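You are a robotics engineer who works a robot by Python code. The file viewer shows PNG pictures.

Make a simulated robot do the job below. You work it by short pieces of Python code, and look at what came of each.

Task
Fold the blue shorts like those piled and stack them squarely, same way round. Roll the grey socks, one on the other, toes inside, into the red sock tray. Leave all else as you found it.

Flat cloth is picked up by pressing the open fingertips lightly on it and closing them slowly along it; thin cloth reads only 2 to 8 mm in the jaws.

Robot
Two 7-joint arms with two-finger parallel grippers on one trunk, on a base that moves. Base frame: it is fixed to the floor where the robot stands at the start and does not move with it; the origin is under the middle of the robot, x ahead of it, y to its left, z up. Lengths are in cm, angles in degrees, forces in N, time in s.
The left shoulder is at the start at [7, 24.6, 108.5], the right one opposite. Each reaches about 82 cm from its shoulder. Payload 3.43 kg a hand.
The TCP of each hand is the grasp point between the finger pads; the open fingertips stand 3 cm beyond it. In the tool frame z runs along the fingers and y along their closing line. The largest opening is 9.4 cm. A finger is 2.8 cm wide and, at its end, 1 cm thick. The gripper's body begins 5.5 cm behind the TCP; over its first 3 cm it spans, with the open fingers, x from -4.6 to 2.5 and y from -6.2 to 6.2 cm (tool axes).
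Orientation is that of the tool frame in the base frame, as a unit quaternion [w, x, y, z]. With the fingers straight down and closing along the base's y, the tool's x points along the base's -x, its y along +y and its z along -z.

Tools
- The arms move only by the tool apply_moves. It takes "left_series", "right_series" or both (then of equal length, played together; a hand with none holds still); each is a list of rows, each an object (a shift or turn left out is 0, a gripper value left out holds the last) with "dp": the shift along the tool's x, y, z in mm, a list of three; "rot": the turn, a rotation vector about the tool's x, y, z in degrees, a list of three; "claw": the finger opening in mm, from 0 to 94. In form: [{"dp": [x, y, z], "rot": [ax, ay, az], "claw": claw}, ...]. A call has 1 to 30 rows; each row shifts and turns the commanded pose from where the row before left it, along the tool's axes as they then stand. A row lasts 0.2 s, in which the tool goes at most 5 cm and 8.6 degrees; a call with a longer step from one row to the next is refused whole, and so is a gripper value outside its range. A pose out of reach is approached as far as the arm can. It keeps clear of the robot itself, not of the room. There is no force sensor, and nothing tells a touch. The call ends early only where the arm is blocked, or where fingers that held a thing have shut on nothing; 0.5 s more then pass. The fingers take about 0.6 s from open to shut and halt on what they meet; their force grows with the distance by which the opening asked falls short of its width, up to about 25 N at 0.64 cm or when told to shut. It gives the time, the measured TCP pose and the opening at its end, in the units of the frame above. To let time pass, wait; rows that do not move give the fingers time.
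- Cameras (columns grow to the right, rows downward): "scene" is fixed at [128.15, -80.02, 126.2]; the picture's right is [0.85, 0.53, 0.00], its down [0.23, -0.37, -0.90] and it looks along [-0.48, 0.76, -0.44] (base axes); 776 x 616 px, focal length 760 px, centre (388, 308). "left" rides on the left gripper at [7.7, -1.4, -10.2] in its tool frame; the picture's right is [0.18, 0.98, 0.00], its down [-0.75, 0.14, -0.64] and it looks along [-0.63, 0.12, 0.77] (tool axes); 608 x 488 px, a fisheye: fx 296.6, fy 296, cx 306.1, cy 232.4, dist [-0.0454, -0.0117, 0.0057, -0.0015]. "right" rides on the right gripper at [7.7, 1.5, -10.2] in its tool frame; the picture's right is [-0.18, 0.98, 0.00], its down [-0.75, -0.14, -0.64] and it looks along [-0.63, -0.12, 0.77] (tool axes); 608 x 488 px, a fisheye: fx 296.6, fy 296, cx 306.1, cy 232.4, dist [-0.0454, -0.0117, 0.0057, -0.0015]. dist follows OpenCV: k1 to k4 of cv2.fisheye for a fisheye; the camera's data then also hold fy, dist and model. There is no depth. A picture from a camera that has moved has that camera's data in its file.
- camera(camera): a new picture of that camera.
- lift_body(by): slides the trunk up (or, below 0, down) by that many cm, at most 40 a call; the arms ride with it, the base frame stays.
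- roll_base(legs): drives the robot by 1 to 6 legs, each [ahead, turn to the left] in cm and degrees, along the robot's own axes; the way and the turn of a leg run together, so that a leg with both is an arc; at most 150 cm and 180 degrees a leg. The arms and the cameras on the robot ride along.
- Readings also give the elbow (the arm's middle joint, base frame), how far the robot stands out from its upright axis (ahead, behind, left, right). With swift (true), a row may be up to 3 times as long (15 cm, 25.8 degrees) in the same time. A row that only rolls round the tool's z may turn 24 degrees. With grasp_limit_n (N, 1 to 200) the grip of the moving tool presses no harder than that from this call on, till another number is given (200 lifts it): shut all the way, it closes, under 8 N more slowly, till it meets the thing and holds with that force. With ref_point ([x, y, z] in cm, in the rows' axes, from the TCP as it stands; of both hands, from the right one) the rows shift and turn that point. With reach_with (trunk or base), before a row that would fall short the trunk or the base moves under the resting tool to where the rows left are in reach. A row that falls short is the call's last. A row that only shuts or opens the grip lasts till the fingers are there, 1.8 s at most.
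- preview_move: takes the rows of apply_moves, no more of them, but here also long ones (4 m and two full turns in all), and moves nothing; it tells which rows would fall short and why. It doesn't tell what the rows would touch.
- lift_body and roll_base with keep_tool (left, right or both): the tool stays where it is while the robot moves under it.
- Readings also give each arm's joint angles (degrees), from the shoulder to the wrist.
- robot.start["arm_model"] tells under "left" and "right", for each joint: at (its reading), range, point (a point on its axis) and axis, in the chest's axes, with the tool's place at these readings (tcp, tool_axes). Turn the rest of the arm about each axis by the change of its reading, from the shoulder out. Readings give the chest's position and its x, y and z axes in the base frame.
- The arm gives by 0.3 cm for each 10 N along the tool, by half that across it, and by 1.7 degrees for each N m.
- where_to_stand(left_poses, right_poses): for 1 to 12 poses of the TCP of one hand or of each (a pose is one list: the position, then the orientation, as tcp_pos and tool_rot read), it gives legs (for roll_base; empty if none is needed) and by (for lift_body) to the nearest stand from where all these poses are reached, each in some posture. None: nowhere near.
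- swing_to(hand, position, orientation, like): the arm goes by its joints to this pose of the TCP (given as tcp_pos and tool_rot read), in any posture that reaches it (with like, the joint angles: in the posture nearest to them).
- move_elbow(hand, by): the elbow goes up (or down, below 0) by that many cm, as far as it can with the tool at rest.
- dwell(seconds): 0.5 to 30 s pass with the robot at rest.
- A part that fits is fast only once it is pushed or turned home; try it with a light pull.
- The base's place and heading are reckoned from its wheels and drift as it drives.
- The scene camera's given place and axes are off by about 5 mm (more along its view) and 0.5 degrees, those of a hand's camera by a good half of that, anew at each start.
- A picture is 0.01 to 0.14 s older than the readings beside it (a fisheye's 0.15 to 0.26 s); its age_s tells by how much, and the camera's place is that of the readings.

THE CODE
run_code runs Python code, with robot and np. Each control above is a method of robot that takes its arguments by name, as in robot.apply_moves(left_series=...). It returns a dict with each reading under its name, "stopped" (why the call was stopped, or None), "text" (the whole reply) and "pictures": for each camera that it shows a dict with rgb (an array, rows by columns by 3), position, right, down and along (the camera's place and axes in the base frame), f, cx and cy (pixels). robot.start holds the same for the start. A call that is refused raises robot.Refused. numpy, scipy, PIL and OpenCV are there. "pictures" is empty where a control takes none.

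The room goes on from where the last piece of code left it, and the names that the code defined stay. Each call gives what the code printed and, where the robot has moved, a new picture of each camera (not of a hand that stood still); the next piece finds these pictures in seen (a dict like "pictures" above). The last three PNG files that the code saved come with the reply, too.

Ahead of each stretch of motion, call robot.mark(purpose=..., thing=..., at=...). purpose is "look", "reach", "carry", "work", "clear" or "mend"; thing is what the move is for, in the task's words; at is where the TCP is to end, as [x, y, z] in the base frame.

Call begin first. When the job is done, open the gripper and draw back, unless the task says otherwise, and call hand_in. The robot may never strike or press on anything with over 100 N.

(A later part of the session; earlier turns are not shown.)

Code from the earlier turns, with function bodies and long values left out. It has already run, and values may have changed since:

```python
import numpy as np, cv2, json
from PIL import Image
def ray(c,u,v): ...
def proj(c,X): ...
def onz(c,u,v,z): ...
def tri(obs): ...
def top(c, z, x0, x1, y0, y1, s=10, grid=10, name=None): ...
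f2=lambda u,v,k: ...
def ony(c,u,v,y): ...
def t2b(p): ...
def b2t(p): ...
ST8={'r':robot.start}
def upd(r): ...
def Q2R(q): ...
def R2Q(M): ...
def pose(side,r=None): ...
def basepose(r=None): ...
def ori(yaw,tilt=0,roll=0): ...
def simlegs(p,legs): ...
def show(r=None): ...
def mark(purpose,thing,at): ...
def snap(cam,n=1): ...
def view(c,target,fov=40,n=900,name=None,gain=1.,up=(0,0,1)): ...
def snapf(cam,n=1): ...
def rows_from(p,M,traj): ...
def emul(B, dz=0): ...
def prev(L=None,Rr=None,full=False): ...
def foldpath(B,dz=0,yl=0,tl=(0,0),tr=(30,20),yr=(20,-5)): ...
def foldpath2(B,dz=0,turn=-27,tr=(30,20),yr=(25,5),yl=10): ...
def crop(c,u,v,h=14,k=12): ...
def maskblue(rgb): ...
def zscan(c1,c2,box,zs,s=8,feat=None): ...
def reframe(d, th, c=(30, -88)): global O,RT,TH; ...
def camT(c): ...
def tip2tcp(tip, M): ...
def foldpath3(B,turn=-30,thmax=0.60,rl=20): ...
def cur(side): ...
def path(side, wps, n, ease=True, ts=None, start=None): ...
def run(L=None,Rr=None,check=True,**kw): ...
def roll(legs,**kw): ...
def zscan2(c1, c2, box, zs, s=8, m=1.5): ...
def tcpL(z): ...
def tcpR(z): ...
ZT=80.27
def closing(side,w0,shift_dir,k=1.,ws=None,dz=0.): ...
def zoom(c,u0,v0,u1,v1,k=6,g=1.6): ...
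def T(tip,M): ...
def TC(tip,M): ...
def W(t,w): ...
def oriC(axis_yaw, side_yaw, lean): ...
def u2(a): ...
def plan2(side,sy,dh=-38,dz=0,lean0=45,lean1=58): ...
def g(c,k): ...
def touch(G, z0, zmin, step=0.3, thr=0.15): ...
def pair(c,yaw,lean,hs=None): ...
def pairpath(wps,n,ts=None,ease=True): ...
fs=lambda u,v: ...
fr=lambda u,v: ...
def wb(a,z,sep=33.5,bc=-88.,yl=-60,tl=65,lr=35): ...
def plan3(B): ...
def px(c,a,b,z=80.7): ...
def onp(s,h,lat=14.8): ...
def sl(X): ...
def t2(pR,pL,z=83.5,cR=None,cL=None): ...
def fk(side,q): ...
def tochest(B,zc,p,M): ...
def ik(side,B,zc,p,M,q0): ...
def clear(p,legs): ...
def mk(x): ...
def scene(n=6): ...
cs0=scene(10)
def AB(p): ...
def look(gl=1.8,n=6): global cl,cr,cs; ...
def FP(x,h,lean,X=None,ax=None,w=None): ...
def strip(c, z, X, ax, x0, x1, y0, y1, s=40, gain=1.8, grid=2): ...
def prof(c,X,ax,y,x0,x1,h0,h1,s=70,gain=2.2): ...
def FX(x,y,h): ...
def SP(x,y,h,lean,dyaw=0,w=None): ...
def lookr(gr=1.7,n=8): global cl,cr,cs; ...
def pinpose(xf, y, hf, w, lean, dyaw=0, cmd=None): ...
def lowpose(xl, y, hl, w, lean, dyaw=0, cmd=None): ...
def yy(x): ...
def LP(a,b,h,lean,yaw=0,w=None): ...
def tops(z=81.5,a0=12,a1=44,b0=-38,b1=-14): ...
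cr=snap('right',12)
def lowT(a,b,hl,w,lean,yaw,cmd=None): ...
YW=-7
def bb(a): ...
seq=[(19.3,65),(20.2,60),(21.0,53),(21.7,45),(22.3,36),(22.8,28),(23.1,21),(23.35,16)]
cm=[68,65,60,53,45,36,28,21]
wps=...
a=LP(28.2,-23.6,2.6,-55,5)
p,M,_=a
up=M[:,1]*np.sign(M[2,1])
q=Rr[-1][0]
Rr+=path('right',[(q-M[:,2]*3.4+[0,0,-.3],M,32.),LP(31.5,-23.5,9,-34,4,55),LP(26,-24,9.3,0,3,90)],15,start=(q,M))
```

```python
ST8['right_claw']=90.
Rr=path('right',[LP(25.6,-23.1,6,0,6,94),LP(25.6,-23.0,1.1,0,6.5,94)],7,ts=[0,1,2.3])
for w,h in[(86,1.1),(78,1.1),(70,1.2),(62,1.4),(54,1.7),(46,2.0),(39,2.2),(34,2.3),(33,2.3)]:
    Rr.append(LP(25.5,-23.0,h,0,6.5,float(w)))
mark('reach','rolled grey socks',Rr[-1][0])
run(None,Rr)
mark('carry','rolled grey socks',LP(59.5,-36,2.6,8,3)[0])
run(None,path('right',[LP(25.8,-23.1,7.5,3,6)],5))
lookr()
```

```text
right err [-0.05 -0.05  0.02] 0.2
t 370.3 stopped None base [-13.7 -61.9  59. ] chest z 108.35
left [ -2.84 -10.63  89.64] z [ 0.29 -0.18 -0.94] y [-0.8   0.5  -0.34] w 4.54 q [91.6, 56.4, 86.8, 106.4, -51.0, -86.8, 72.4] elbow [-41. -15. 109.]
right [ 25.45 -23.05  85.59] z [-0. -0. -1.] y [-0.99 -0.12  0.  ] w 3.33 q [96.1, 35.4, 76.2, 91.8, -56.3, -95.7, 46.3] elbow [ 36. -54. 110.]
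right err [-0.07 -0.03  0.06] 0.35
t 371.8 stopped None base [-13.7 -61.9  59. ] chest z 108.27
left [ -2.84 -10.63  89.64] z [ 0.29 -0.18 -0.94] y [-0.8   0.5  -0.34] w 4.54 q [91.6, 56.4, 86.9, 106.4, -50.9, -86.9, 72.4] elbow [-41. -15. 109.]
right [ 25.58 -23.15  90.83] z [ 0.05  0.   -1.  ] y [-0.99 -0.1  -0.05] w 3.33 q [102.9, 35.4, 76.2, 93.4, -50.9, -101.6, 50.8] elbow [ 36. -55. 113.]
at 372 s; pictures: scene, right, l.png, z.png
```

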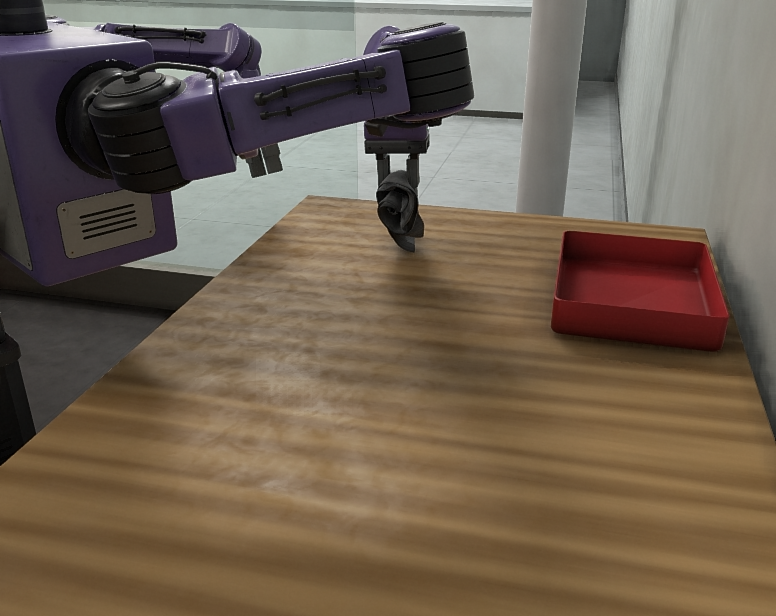

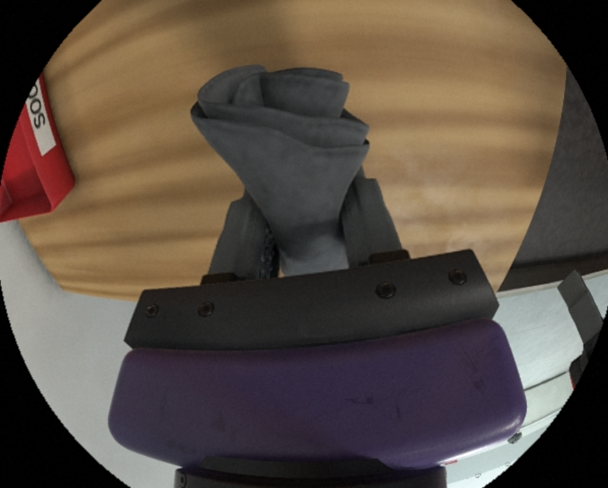

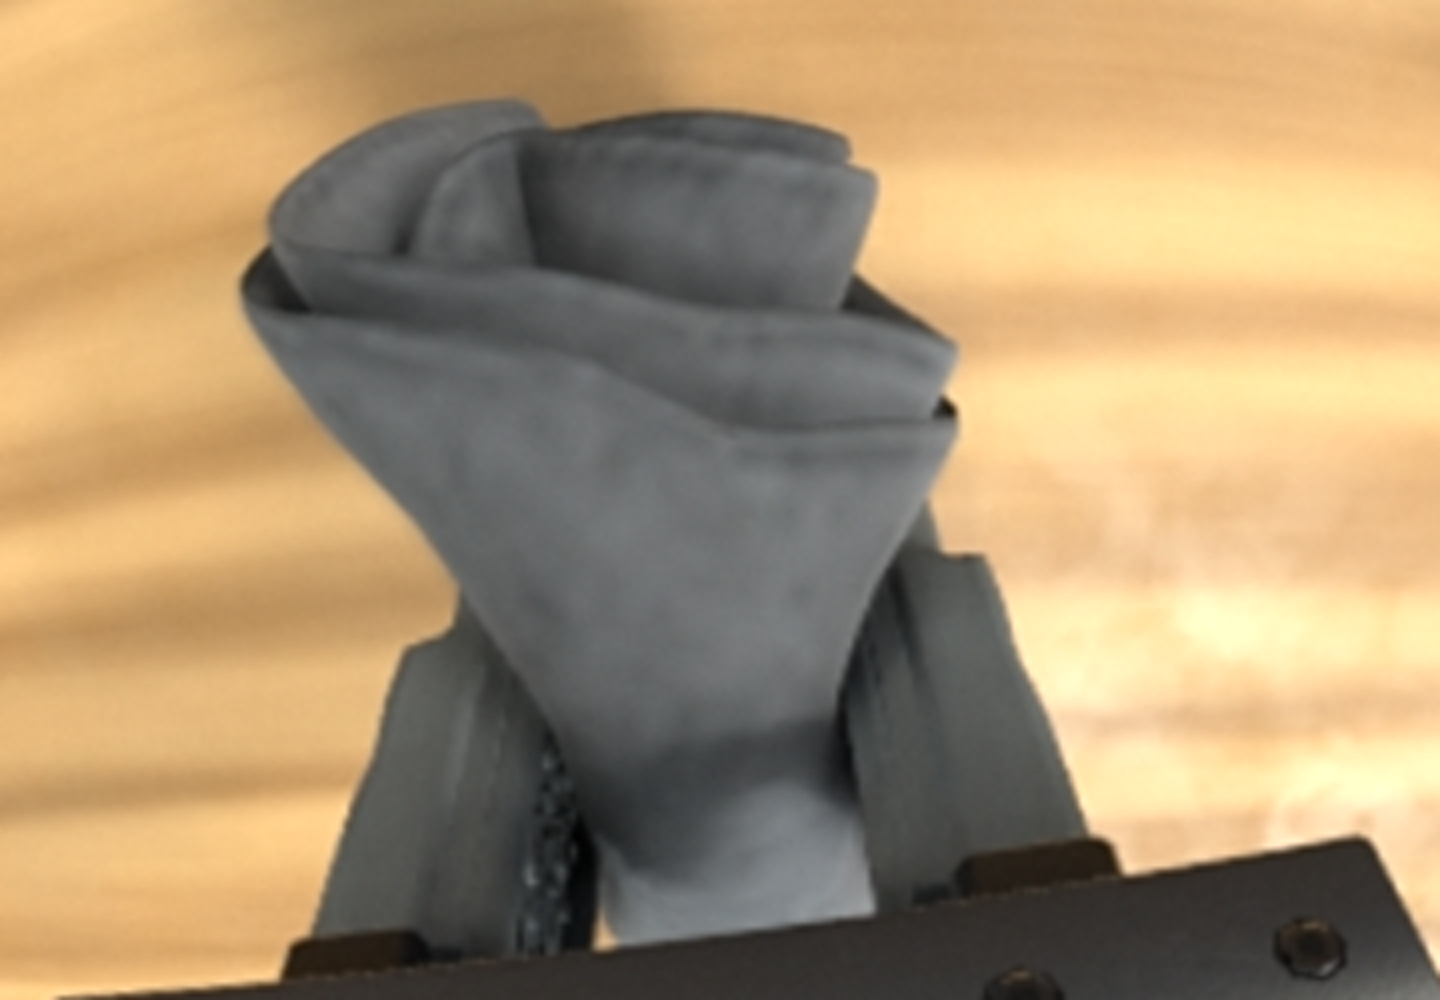

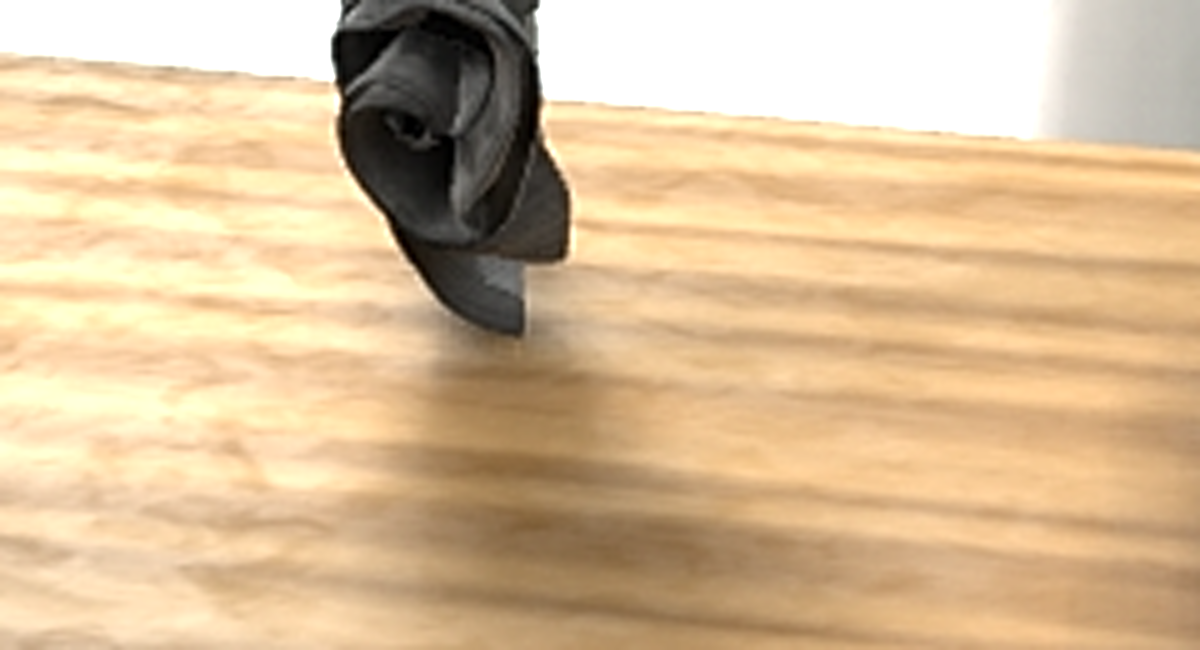

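```python
wps=[LP(28,-23.8,13.5,4,5),LP(38,-26.8,17,7,4),LP(52,-31.5,17,11,2),LP(60.5,-34.3,14.5,13,1),LP(62,-34.8,7.5,12,0)]
Rr=path('right',wps,20)
run(None,Rr)
cr=snap('right',8); cs=scene(8)
Image.fromarray(zoom(cs,520,170,760,370,5,1.8)).save('z.png')
top(g(cr,1.6),80.7,44,76,-54,-16,22,2,'t.png')
```

```text
right err [-0.02 -0.03  0.1 ] 0.39
t 376.6 stopped None base [-13.7 -61.9  59. ] chest z 108.19
left [ -2.84 -10.63  89.65] z [ 0.29 -0.18 -0.94] y [-0.8   0.5  -0.34] w 4.54 q [91.7, 56.4, 86.9, 106.4, -50.8, -87.0, 72.5] elbow [-41. -15. 109.]
right [ 61.36 -34.83  90.8 ] z [ 0.21 -0.   -0.98] y [-0.98 -0.01 -0.21] w 3.33 q [97.2, 53.9, 79.5, 58.2, -63.9, -99.8, 3.8] elbow [ 39. -63. 110.]
at 377 s; pictures: scene, right, z.png, t.png
```

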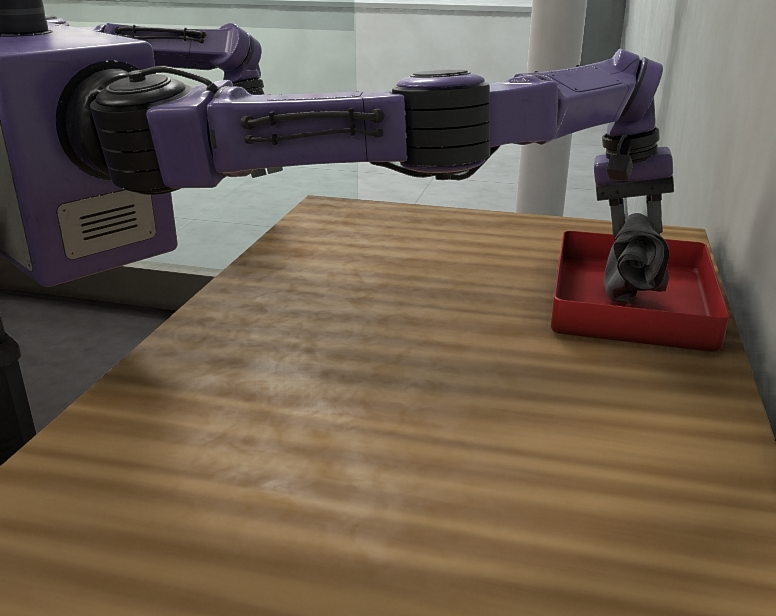

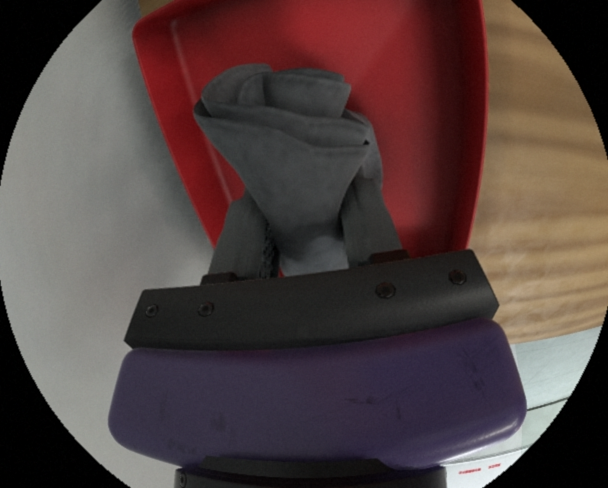

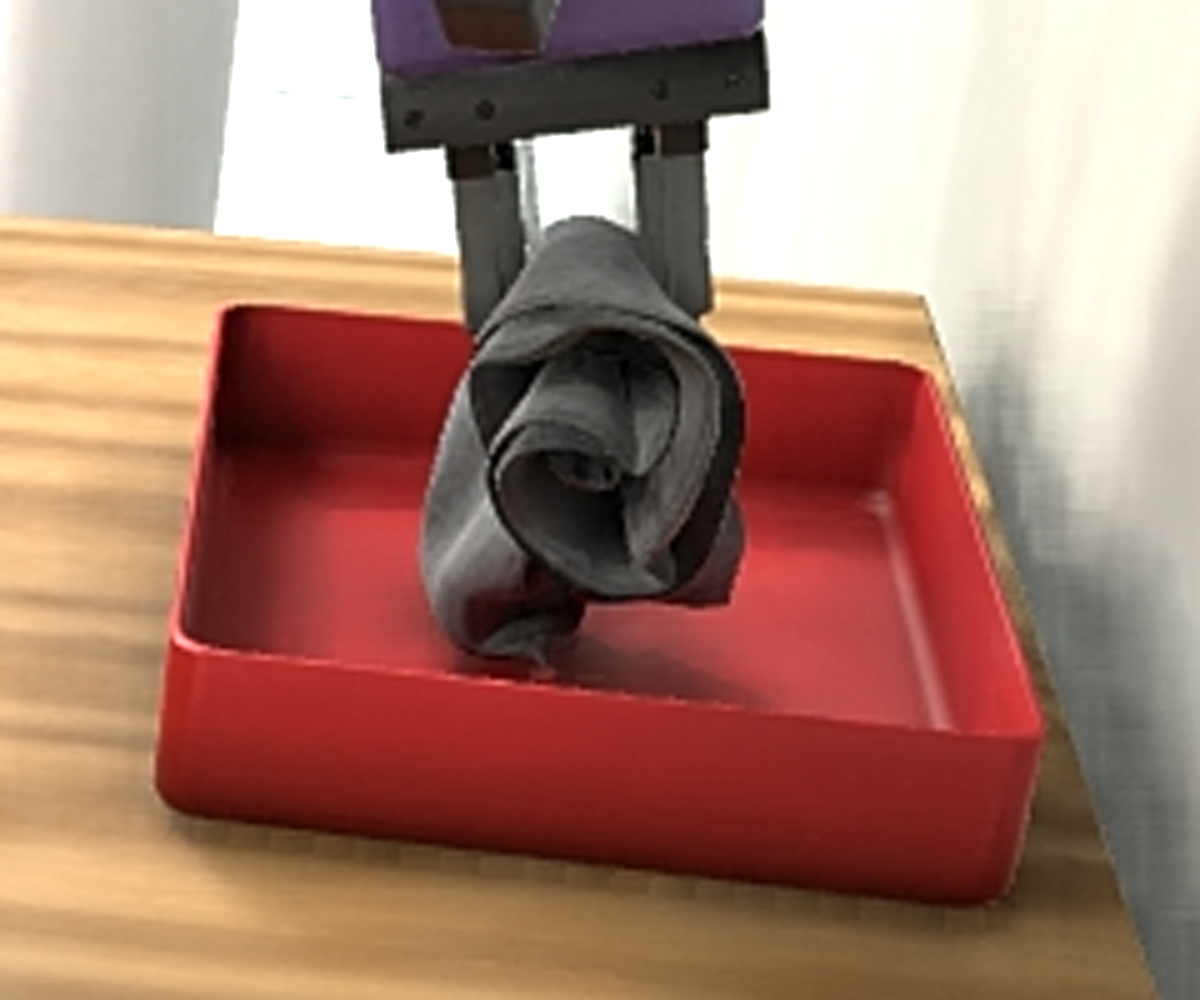

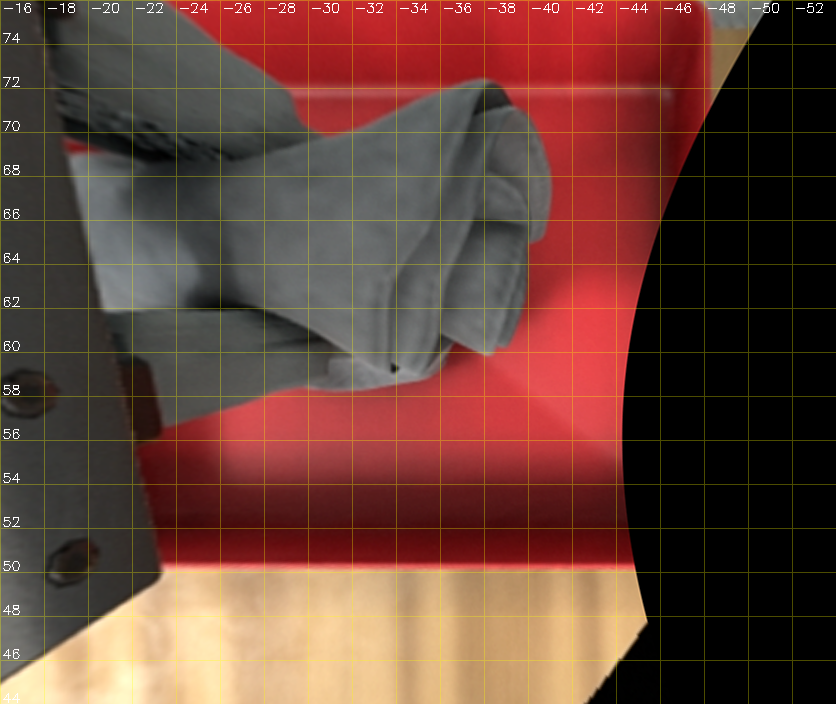

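```python
cs=scene(30)
Image.fromarray(zoom(cs,590,235,680,320,12,2.6)).save('z.png')
Image.fromarray(prof(cs,[0,0],0,-38.0,52,72,-2,14,60,2.6)).save('t.png')
```

```text
at 377 s; pictures: z.png, t.png
```

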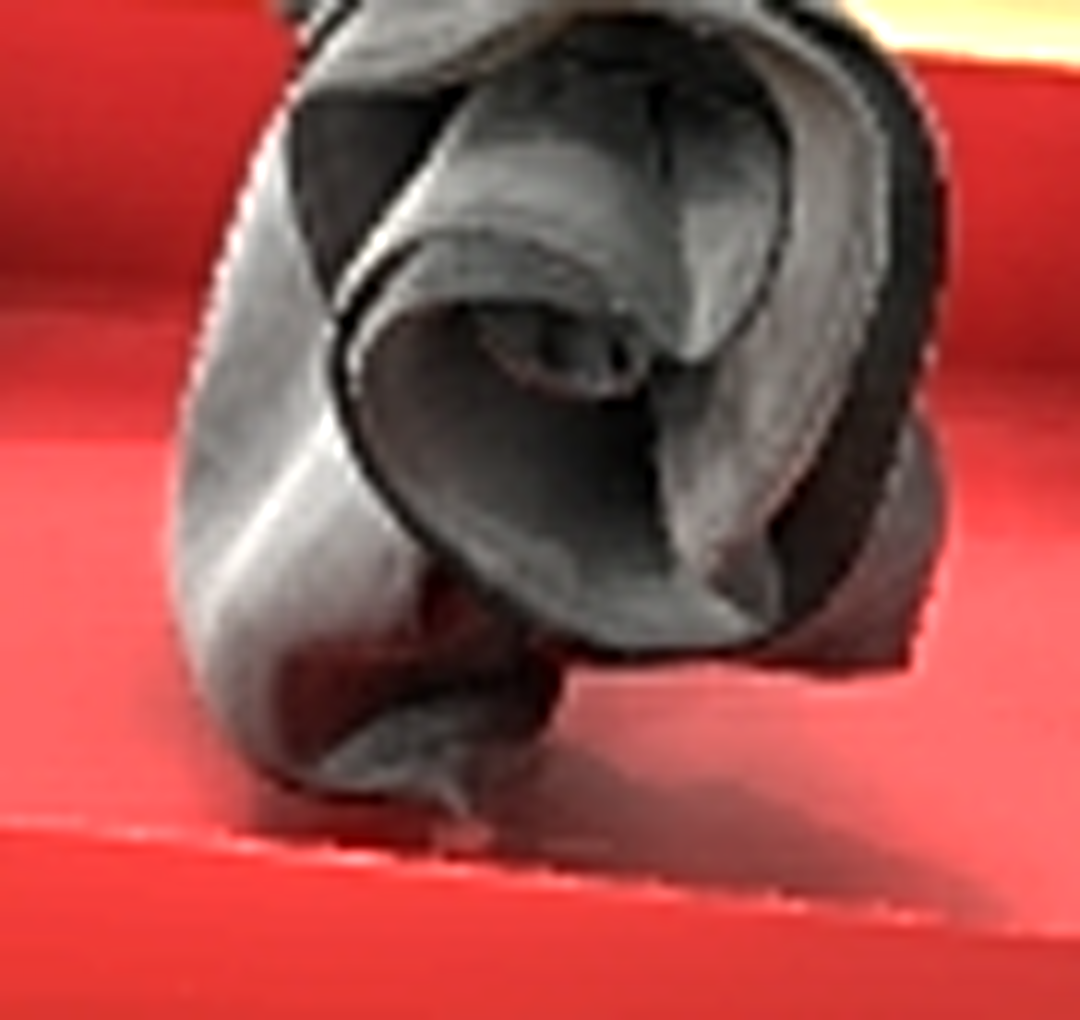

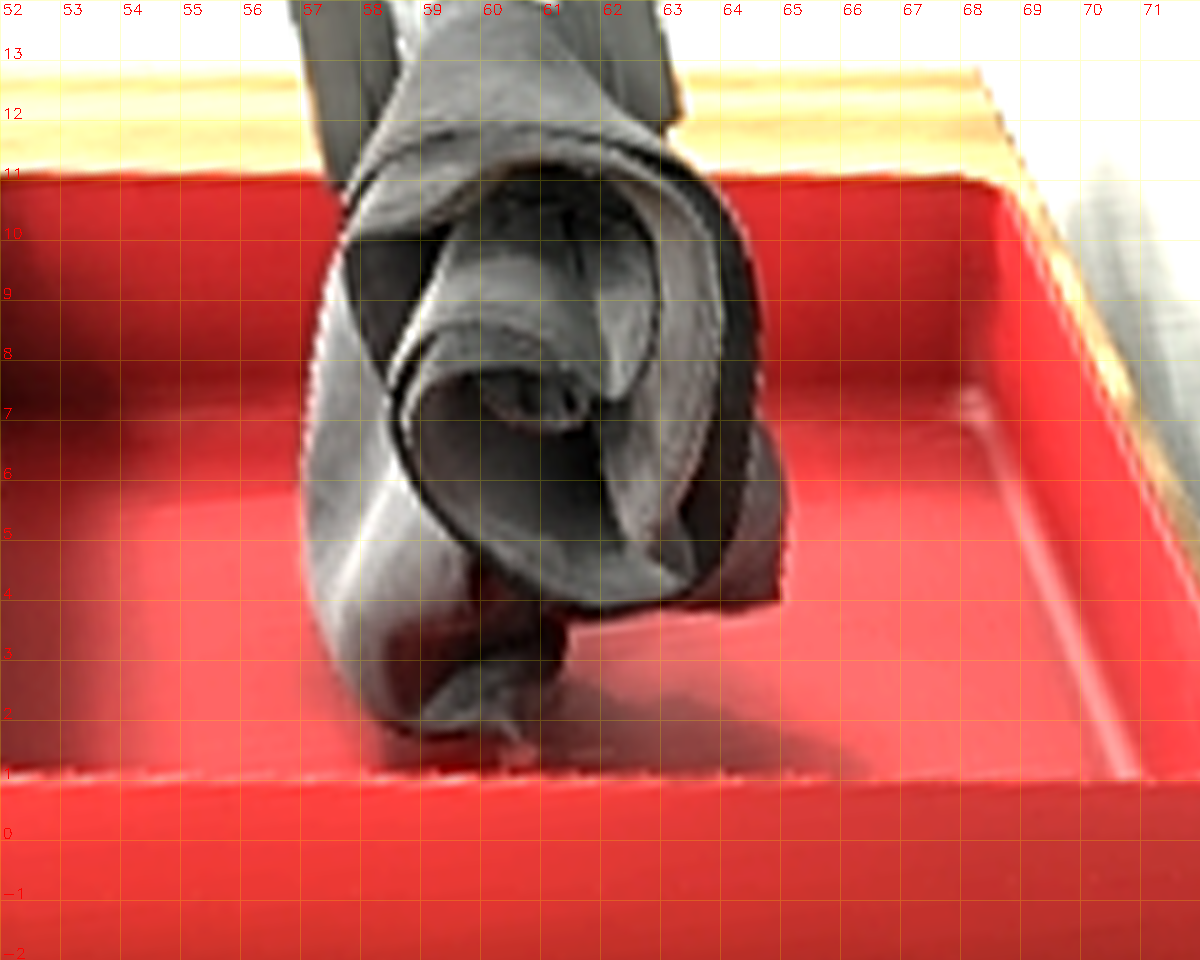

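```python
ST8['right_claw']=33.
Rr=[(x,y,33.) for x,y,_ in path('right',[LP(60.3,-34.7,6.6,11,0),LP(59.0,-34.6,4.9,9,0),LP(58.8,-34.6,3.7,7,0)],7)]
for w,h,a in[(38,3.3,58.8),(45,2.9,58.9),(52,2.6,59.0),(59,2.4,59.2),(66,2.3,59.4),(72,2.3,59.6),(78,2.3,59.9)]:
    Rr.append(LP(a,-34.6,h,5,0,float(w)))
run(None,Rr)
cr=snap('right',8); cs=scene(12)
Image.fromarray(zoom(cs,520,170,760,370,5,1.8)).save('z.png')
Image.fromarray(zoom(cr,130,20,490,290,4,1.9)).save('l.png')
```

```text
right err [-0.02 -0.02  0.01] 0.03
t 380.0 stopped None base [-13.7 -61.9  59. ] chest z 108.24
left [ -2.83 -10.63  89.63] z [ 0.29 -0.18 -0.94] y [-0.8   0.5  -0.34] w 4.54 q [91.7, 56.4, 86.9, 106.4, -50.9, -87.0, 72.5] elbow [-41. -15. 109.]
right [ 59.62 -34.62  85.57] z [ 0.09 -0.   -1.  ] y [-1.    0.   -0.09] w 7.85 q [90.9, 52.5, 80.8, 55.2, -59.5, -97.1, 1.2] elbow [ 39. -62. 108.]
at 380 s; pictures: scene, right, z.png, l.png
```

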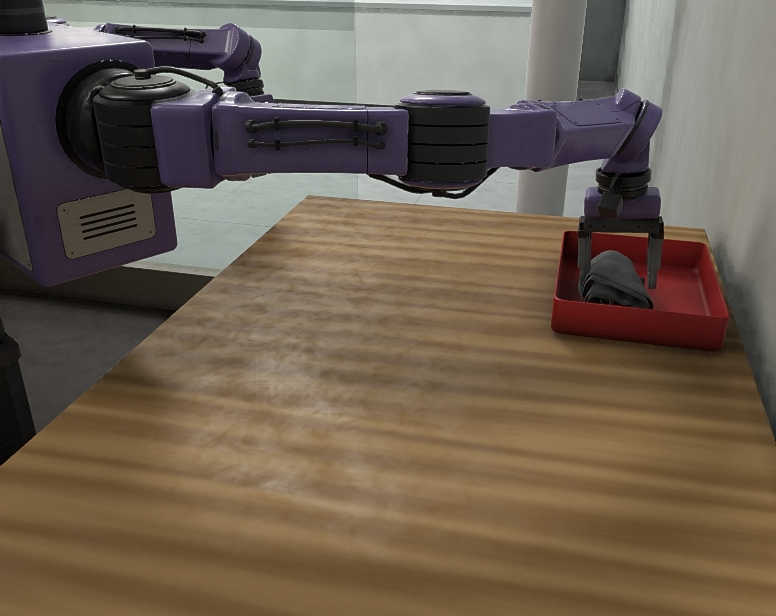

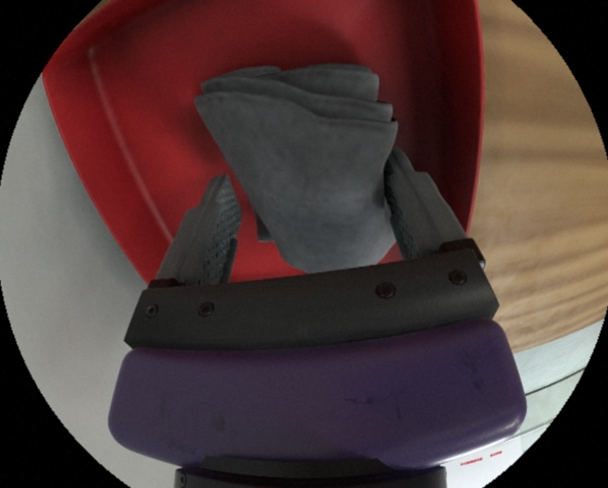

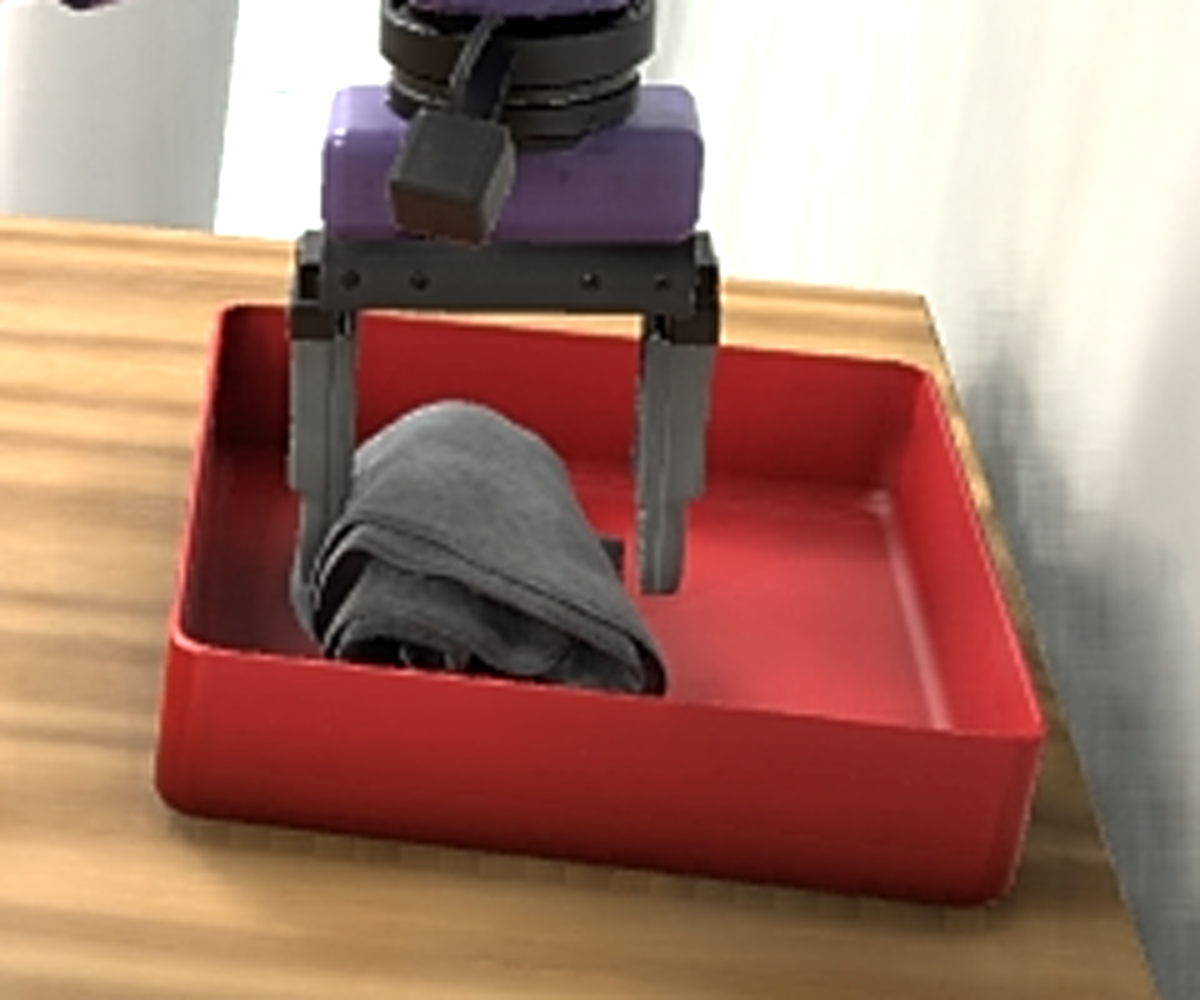

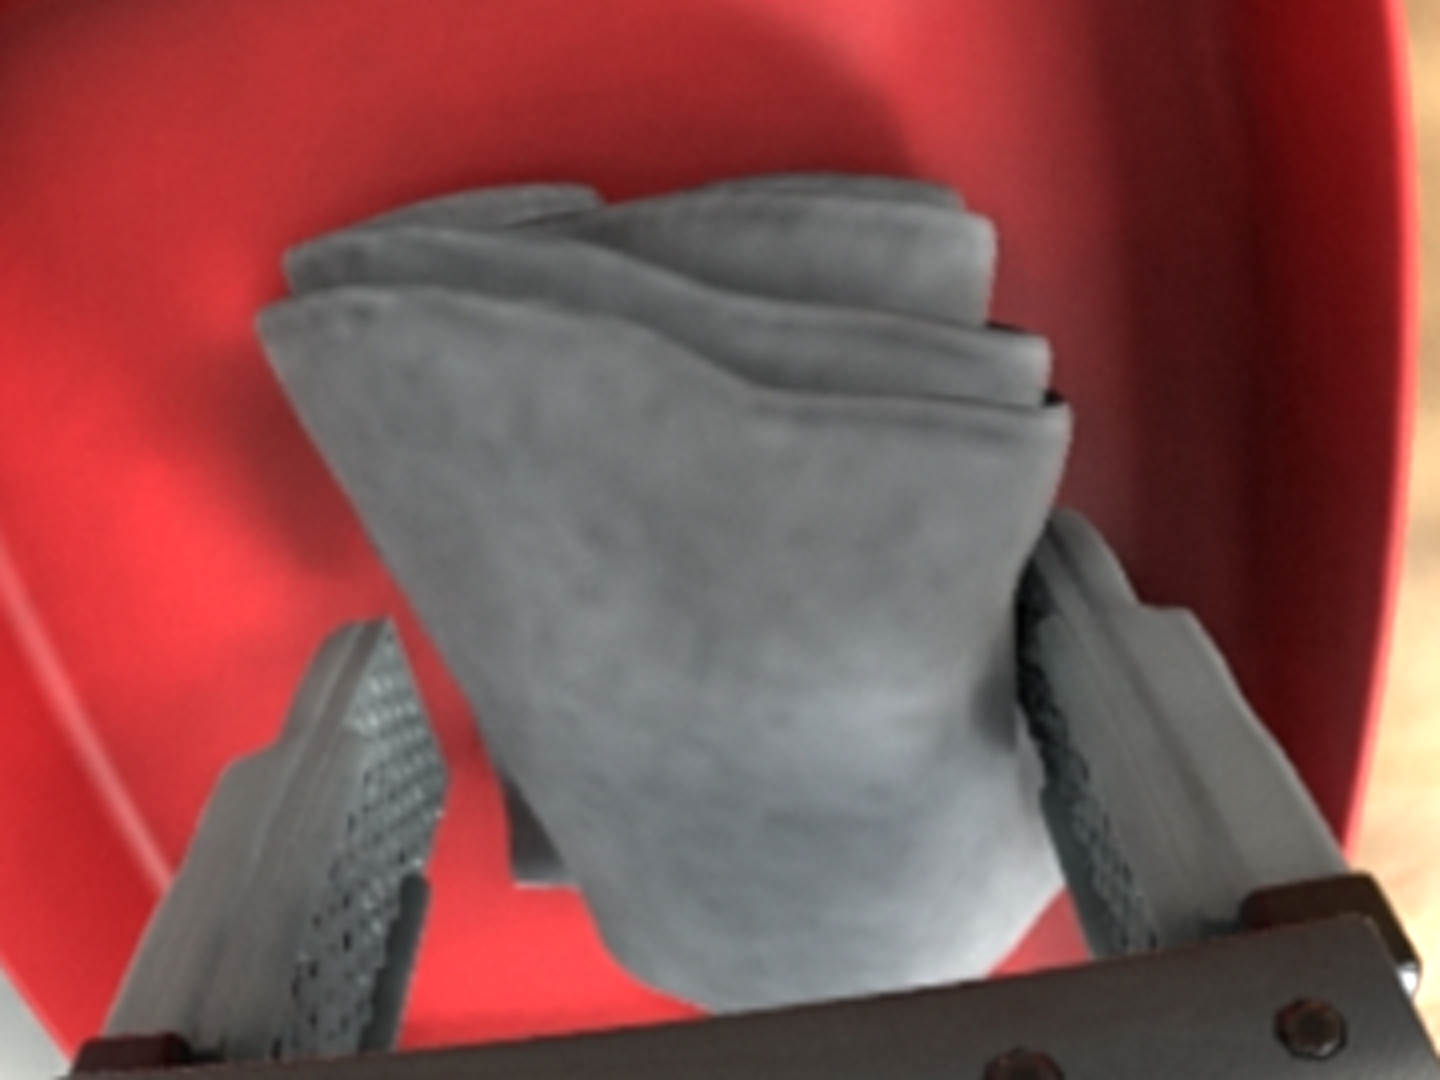

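```python
ST8['right_claw']=86.
a=LP(59.45,-34.6,2.4,3,0,86.)
Rr=[LP(59.65,-34.6,2.3,4,0,83.),a]+path('right',[LP(59.3,-34.6,8,3,0,86),LP(58,-35,14,3,0,86),LP(52,-37,19,4,0,86)],11,start=a[:2])
mark('clear','rolled grey socks',Rr[-1][0])
run(None,Rr)
cr=snap('right',12); cs=scene(16)
Image.fromarray(zoom(cs,540,215,740,360,6,2.0)).save('z.png')
view(g(cr,1.9),[59.5,-35,83],42,1100,'l.png',up=(0,1,0))
top(g(cr,1.7),82.8,46,76,-50,-18,26,2,'t.png'); print(cr['position'].round(1))
```

```text
right err [-0.02 -0.04  0.04] 0.18
t 383.2 stopped None base [-13.7 -61.9  59. ] chest z 108.31
left [ -2.84 -10.64  89.65] z [ 0.29 -0.18 -0.94] y [-0.8   0.5  -0.34] w 4.54 q [91.6, 56.4, 86.9, 106.4, -51.0, -86.9, 72.4] elbow [-41. -15. 109.]
right [ 51.77 -37.04 102.3 ] z [ 0.07 -0.   -1.  ] y [-1.    0.   -0.07] w 8.55 q [113.8, 61.7, 78.1, 78.6, -41.3, -124.7, 28.3] elbow [ 39. -68. 114.]
[ 49.6 -44.7 112.3]
at 383 s; pictures: scene, right, z.png, l.png, t.png
```

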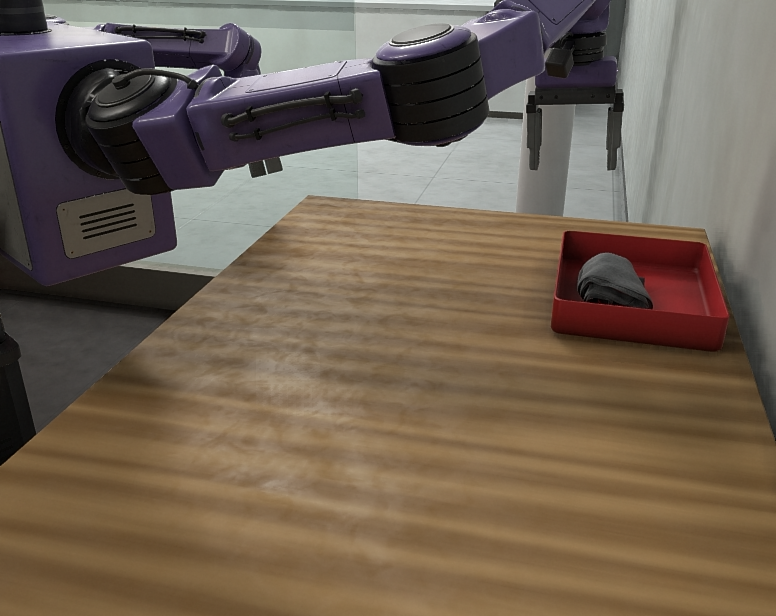

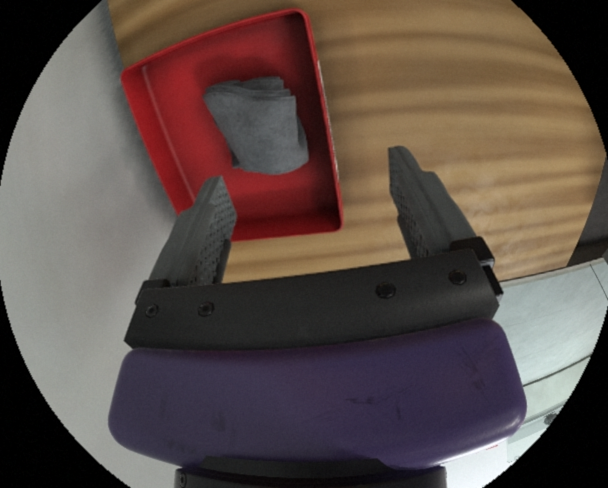

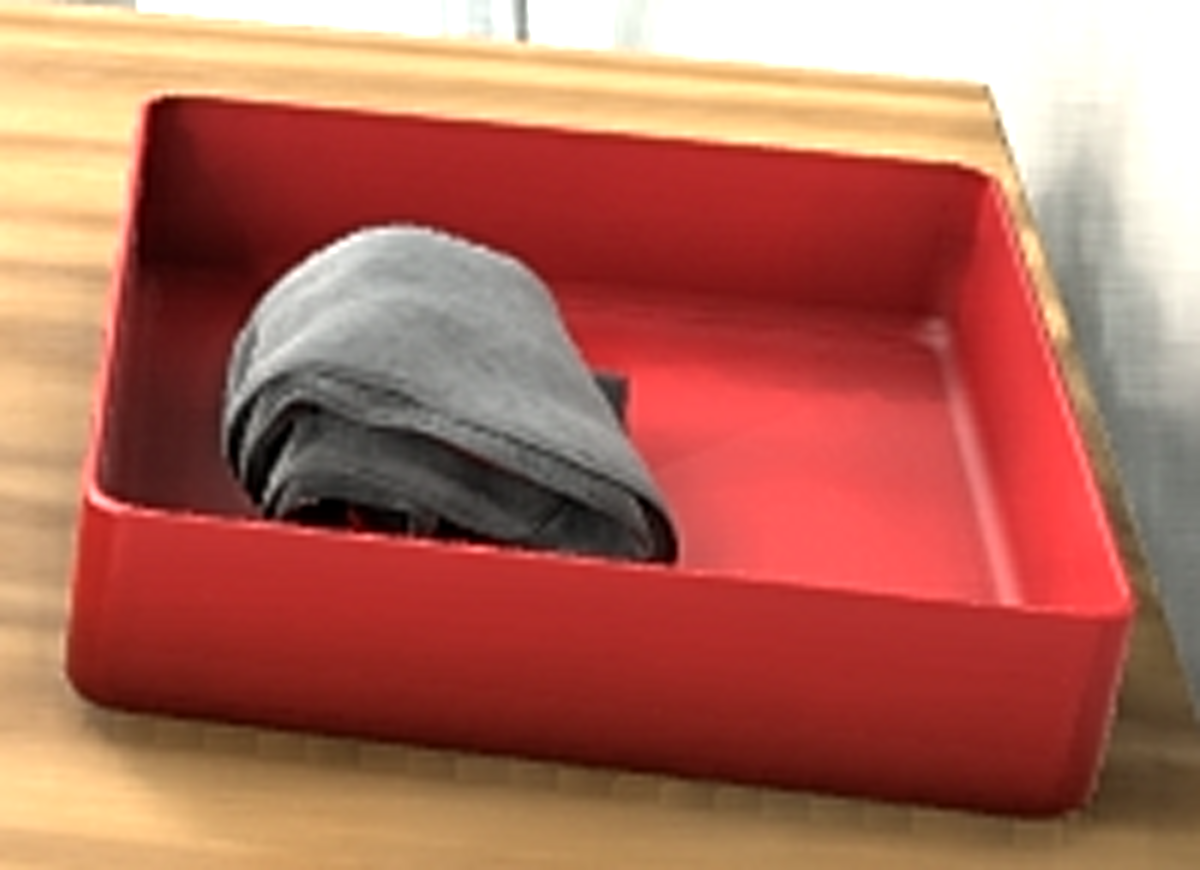

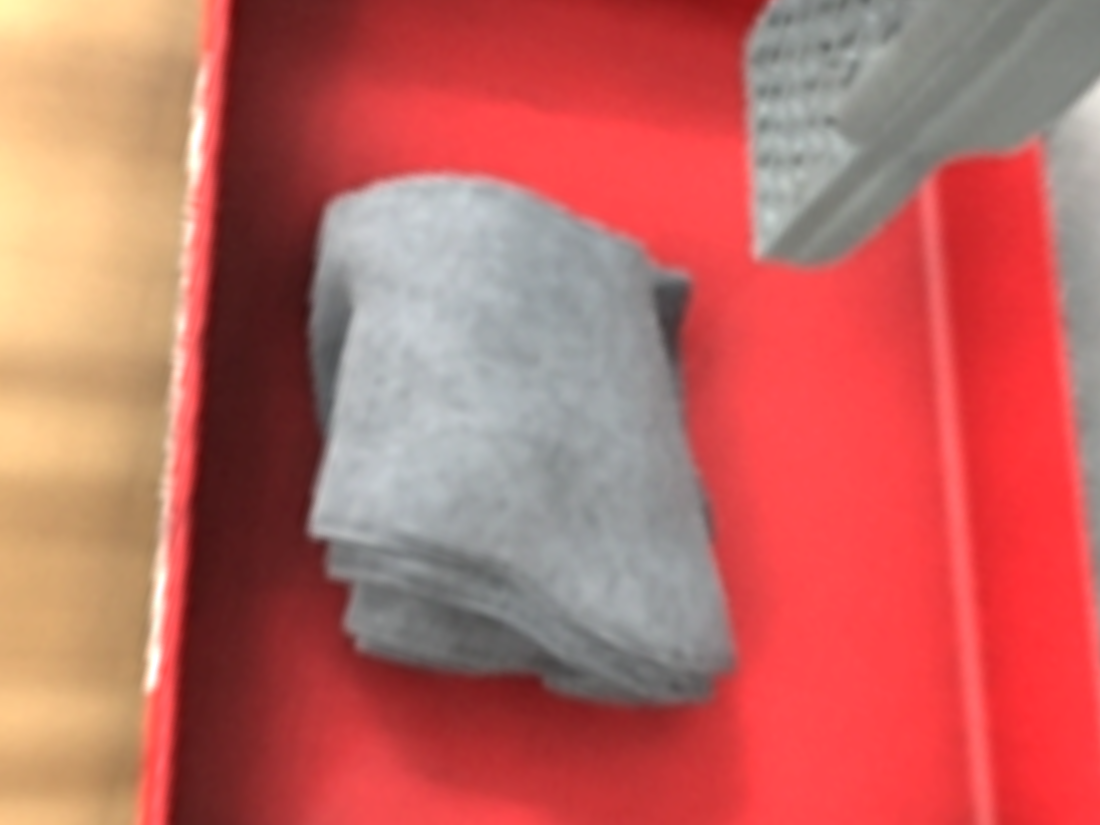

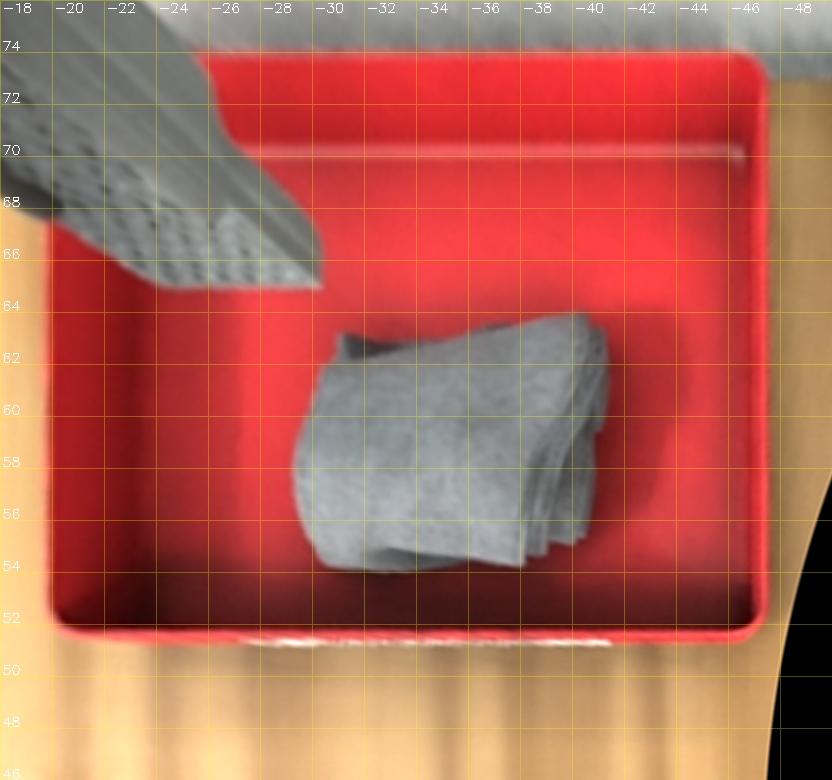

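```python
before=cr
upd(robot.dwell(seconds=3))
cr=snap('right',12); cs=scene(12)
a=top(g(before,1.7),82.8,46,76,-50,-18,18,2); b=top(g(cr,1.7),82.8,46,76,-50,-18,18,2)
Image.fromarray(np.hstack([a,b])).save('t.png')
Image.fromarray(np.hstack([zoom(cs0,540,215,740,360,4,1.8),zoom(cs,540,215,740,360,4,1.8)])).save('z.png')
show()
```

```text
t 386.2 stopped None base [-13.7 -61.9  59. ] chest z 108.31
left [ -2.83 -10.63  89.64] z [ 0.29 -0.18 -0.94] y [-0.8   0.5  -0.34] w 4.54 q [91.6, 56.4, 86.9, 106.4, -51.0, -86.9, 72.4] elbow [-41. -15. 109.]
right [ 51.77 -37.03 102.28] z [ 0.07 -0.   -1.  ] y [-1.    0.   -0.07] w 8.55 q [113.8, 61.7, 78.1, 78.5, -41.1, -124.8, 28.3] elbow [ 39. -68. 114.]
at 386 s; pictures: scene, t.png, z.png
```

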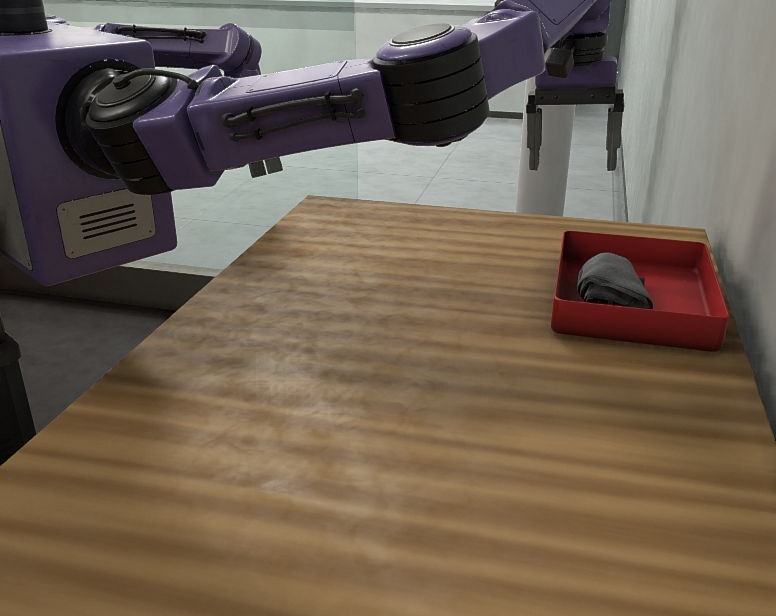

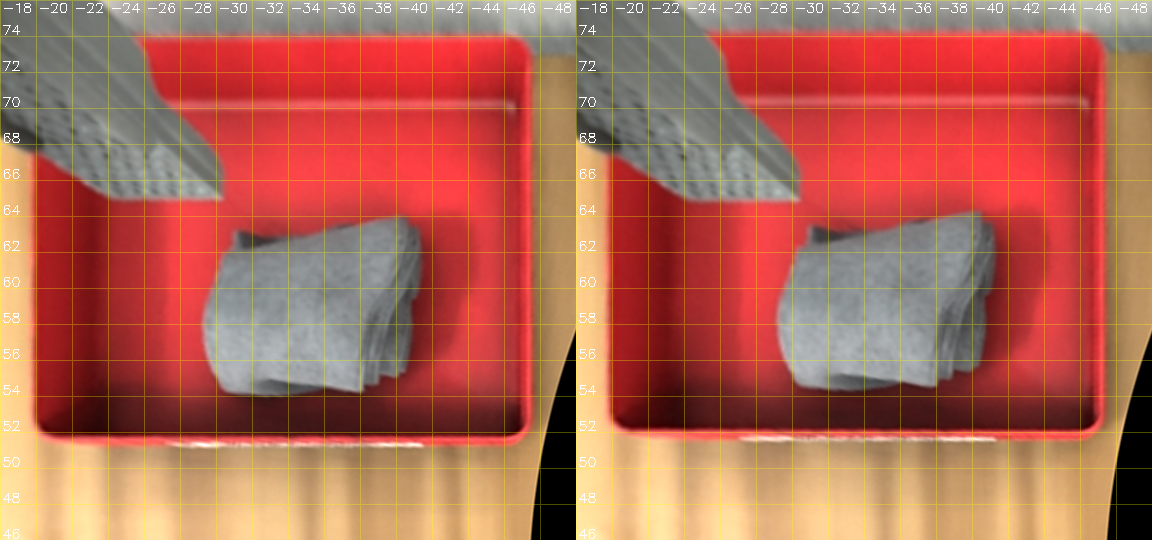

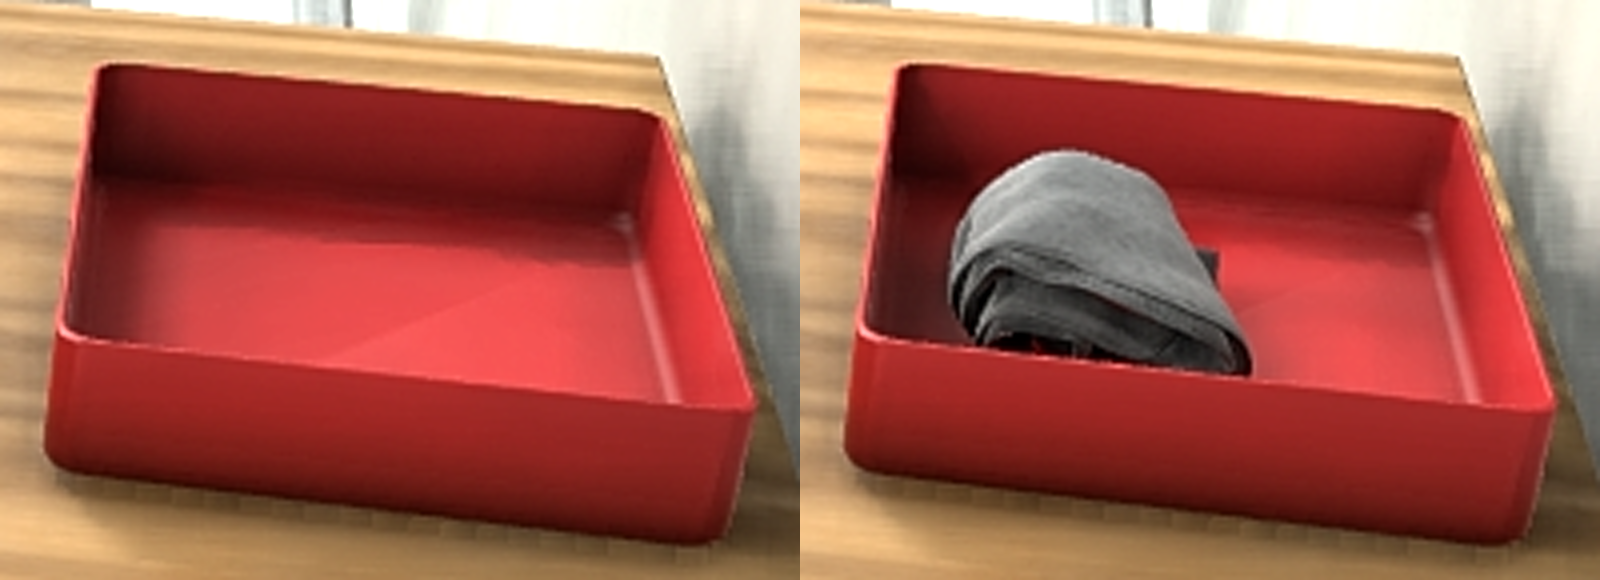

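Request:
hand_in()

```text
Handed in.
```

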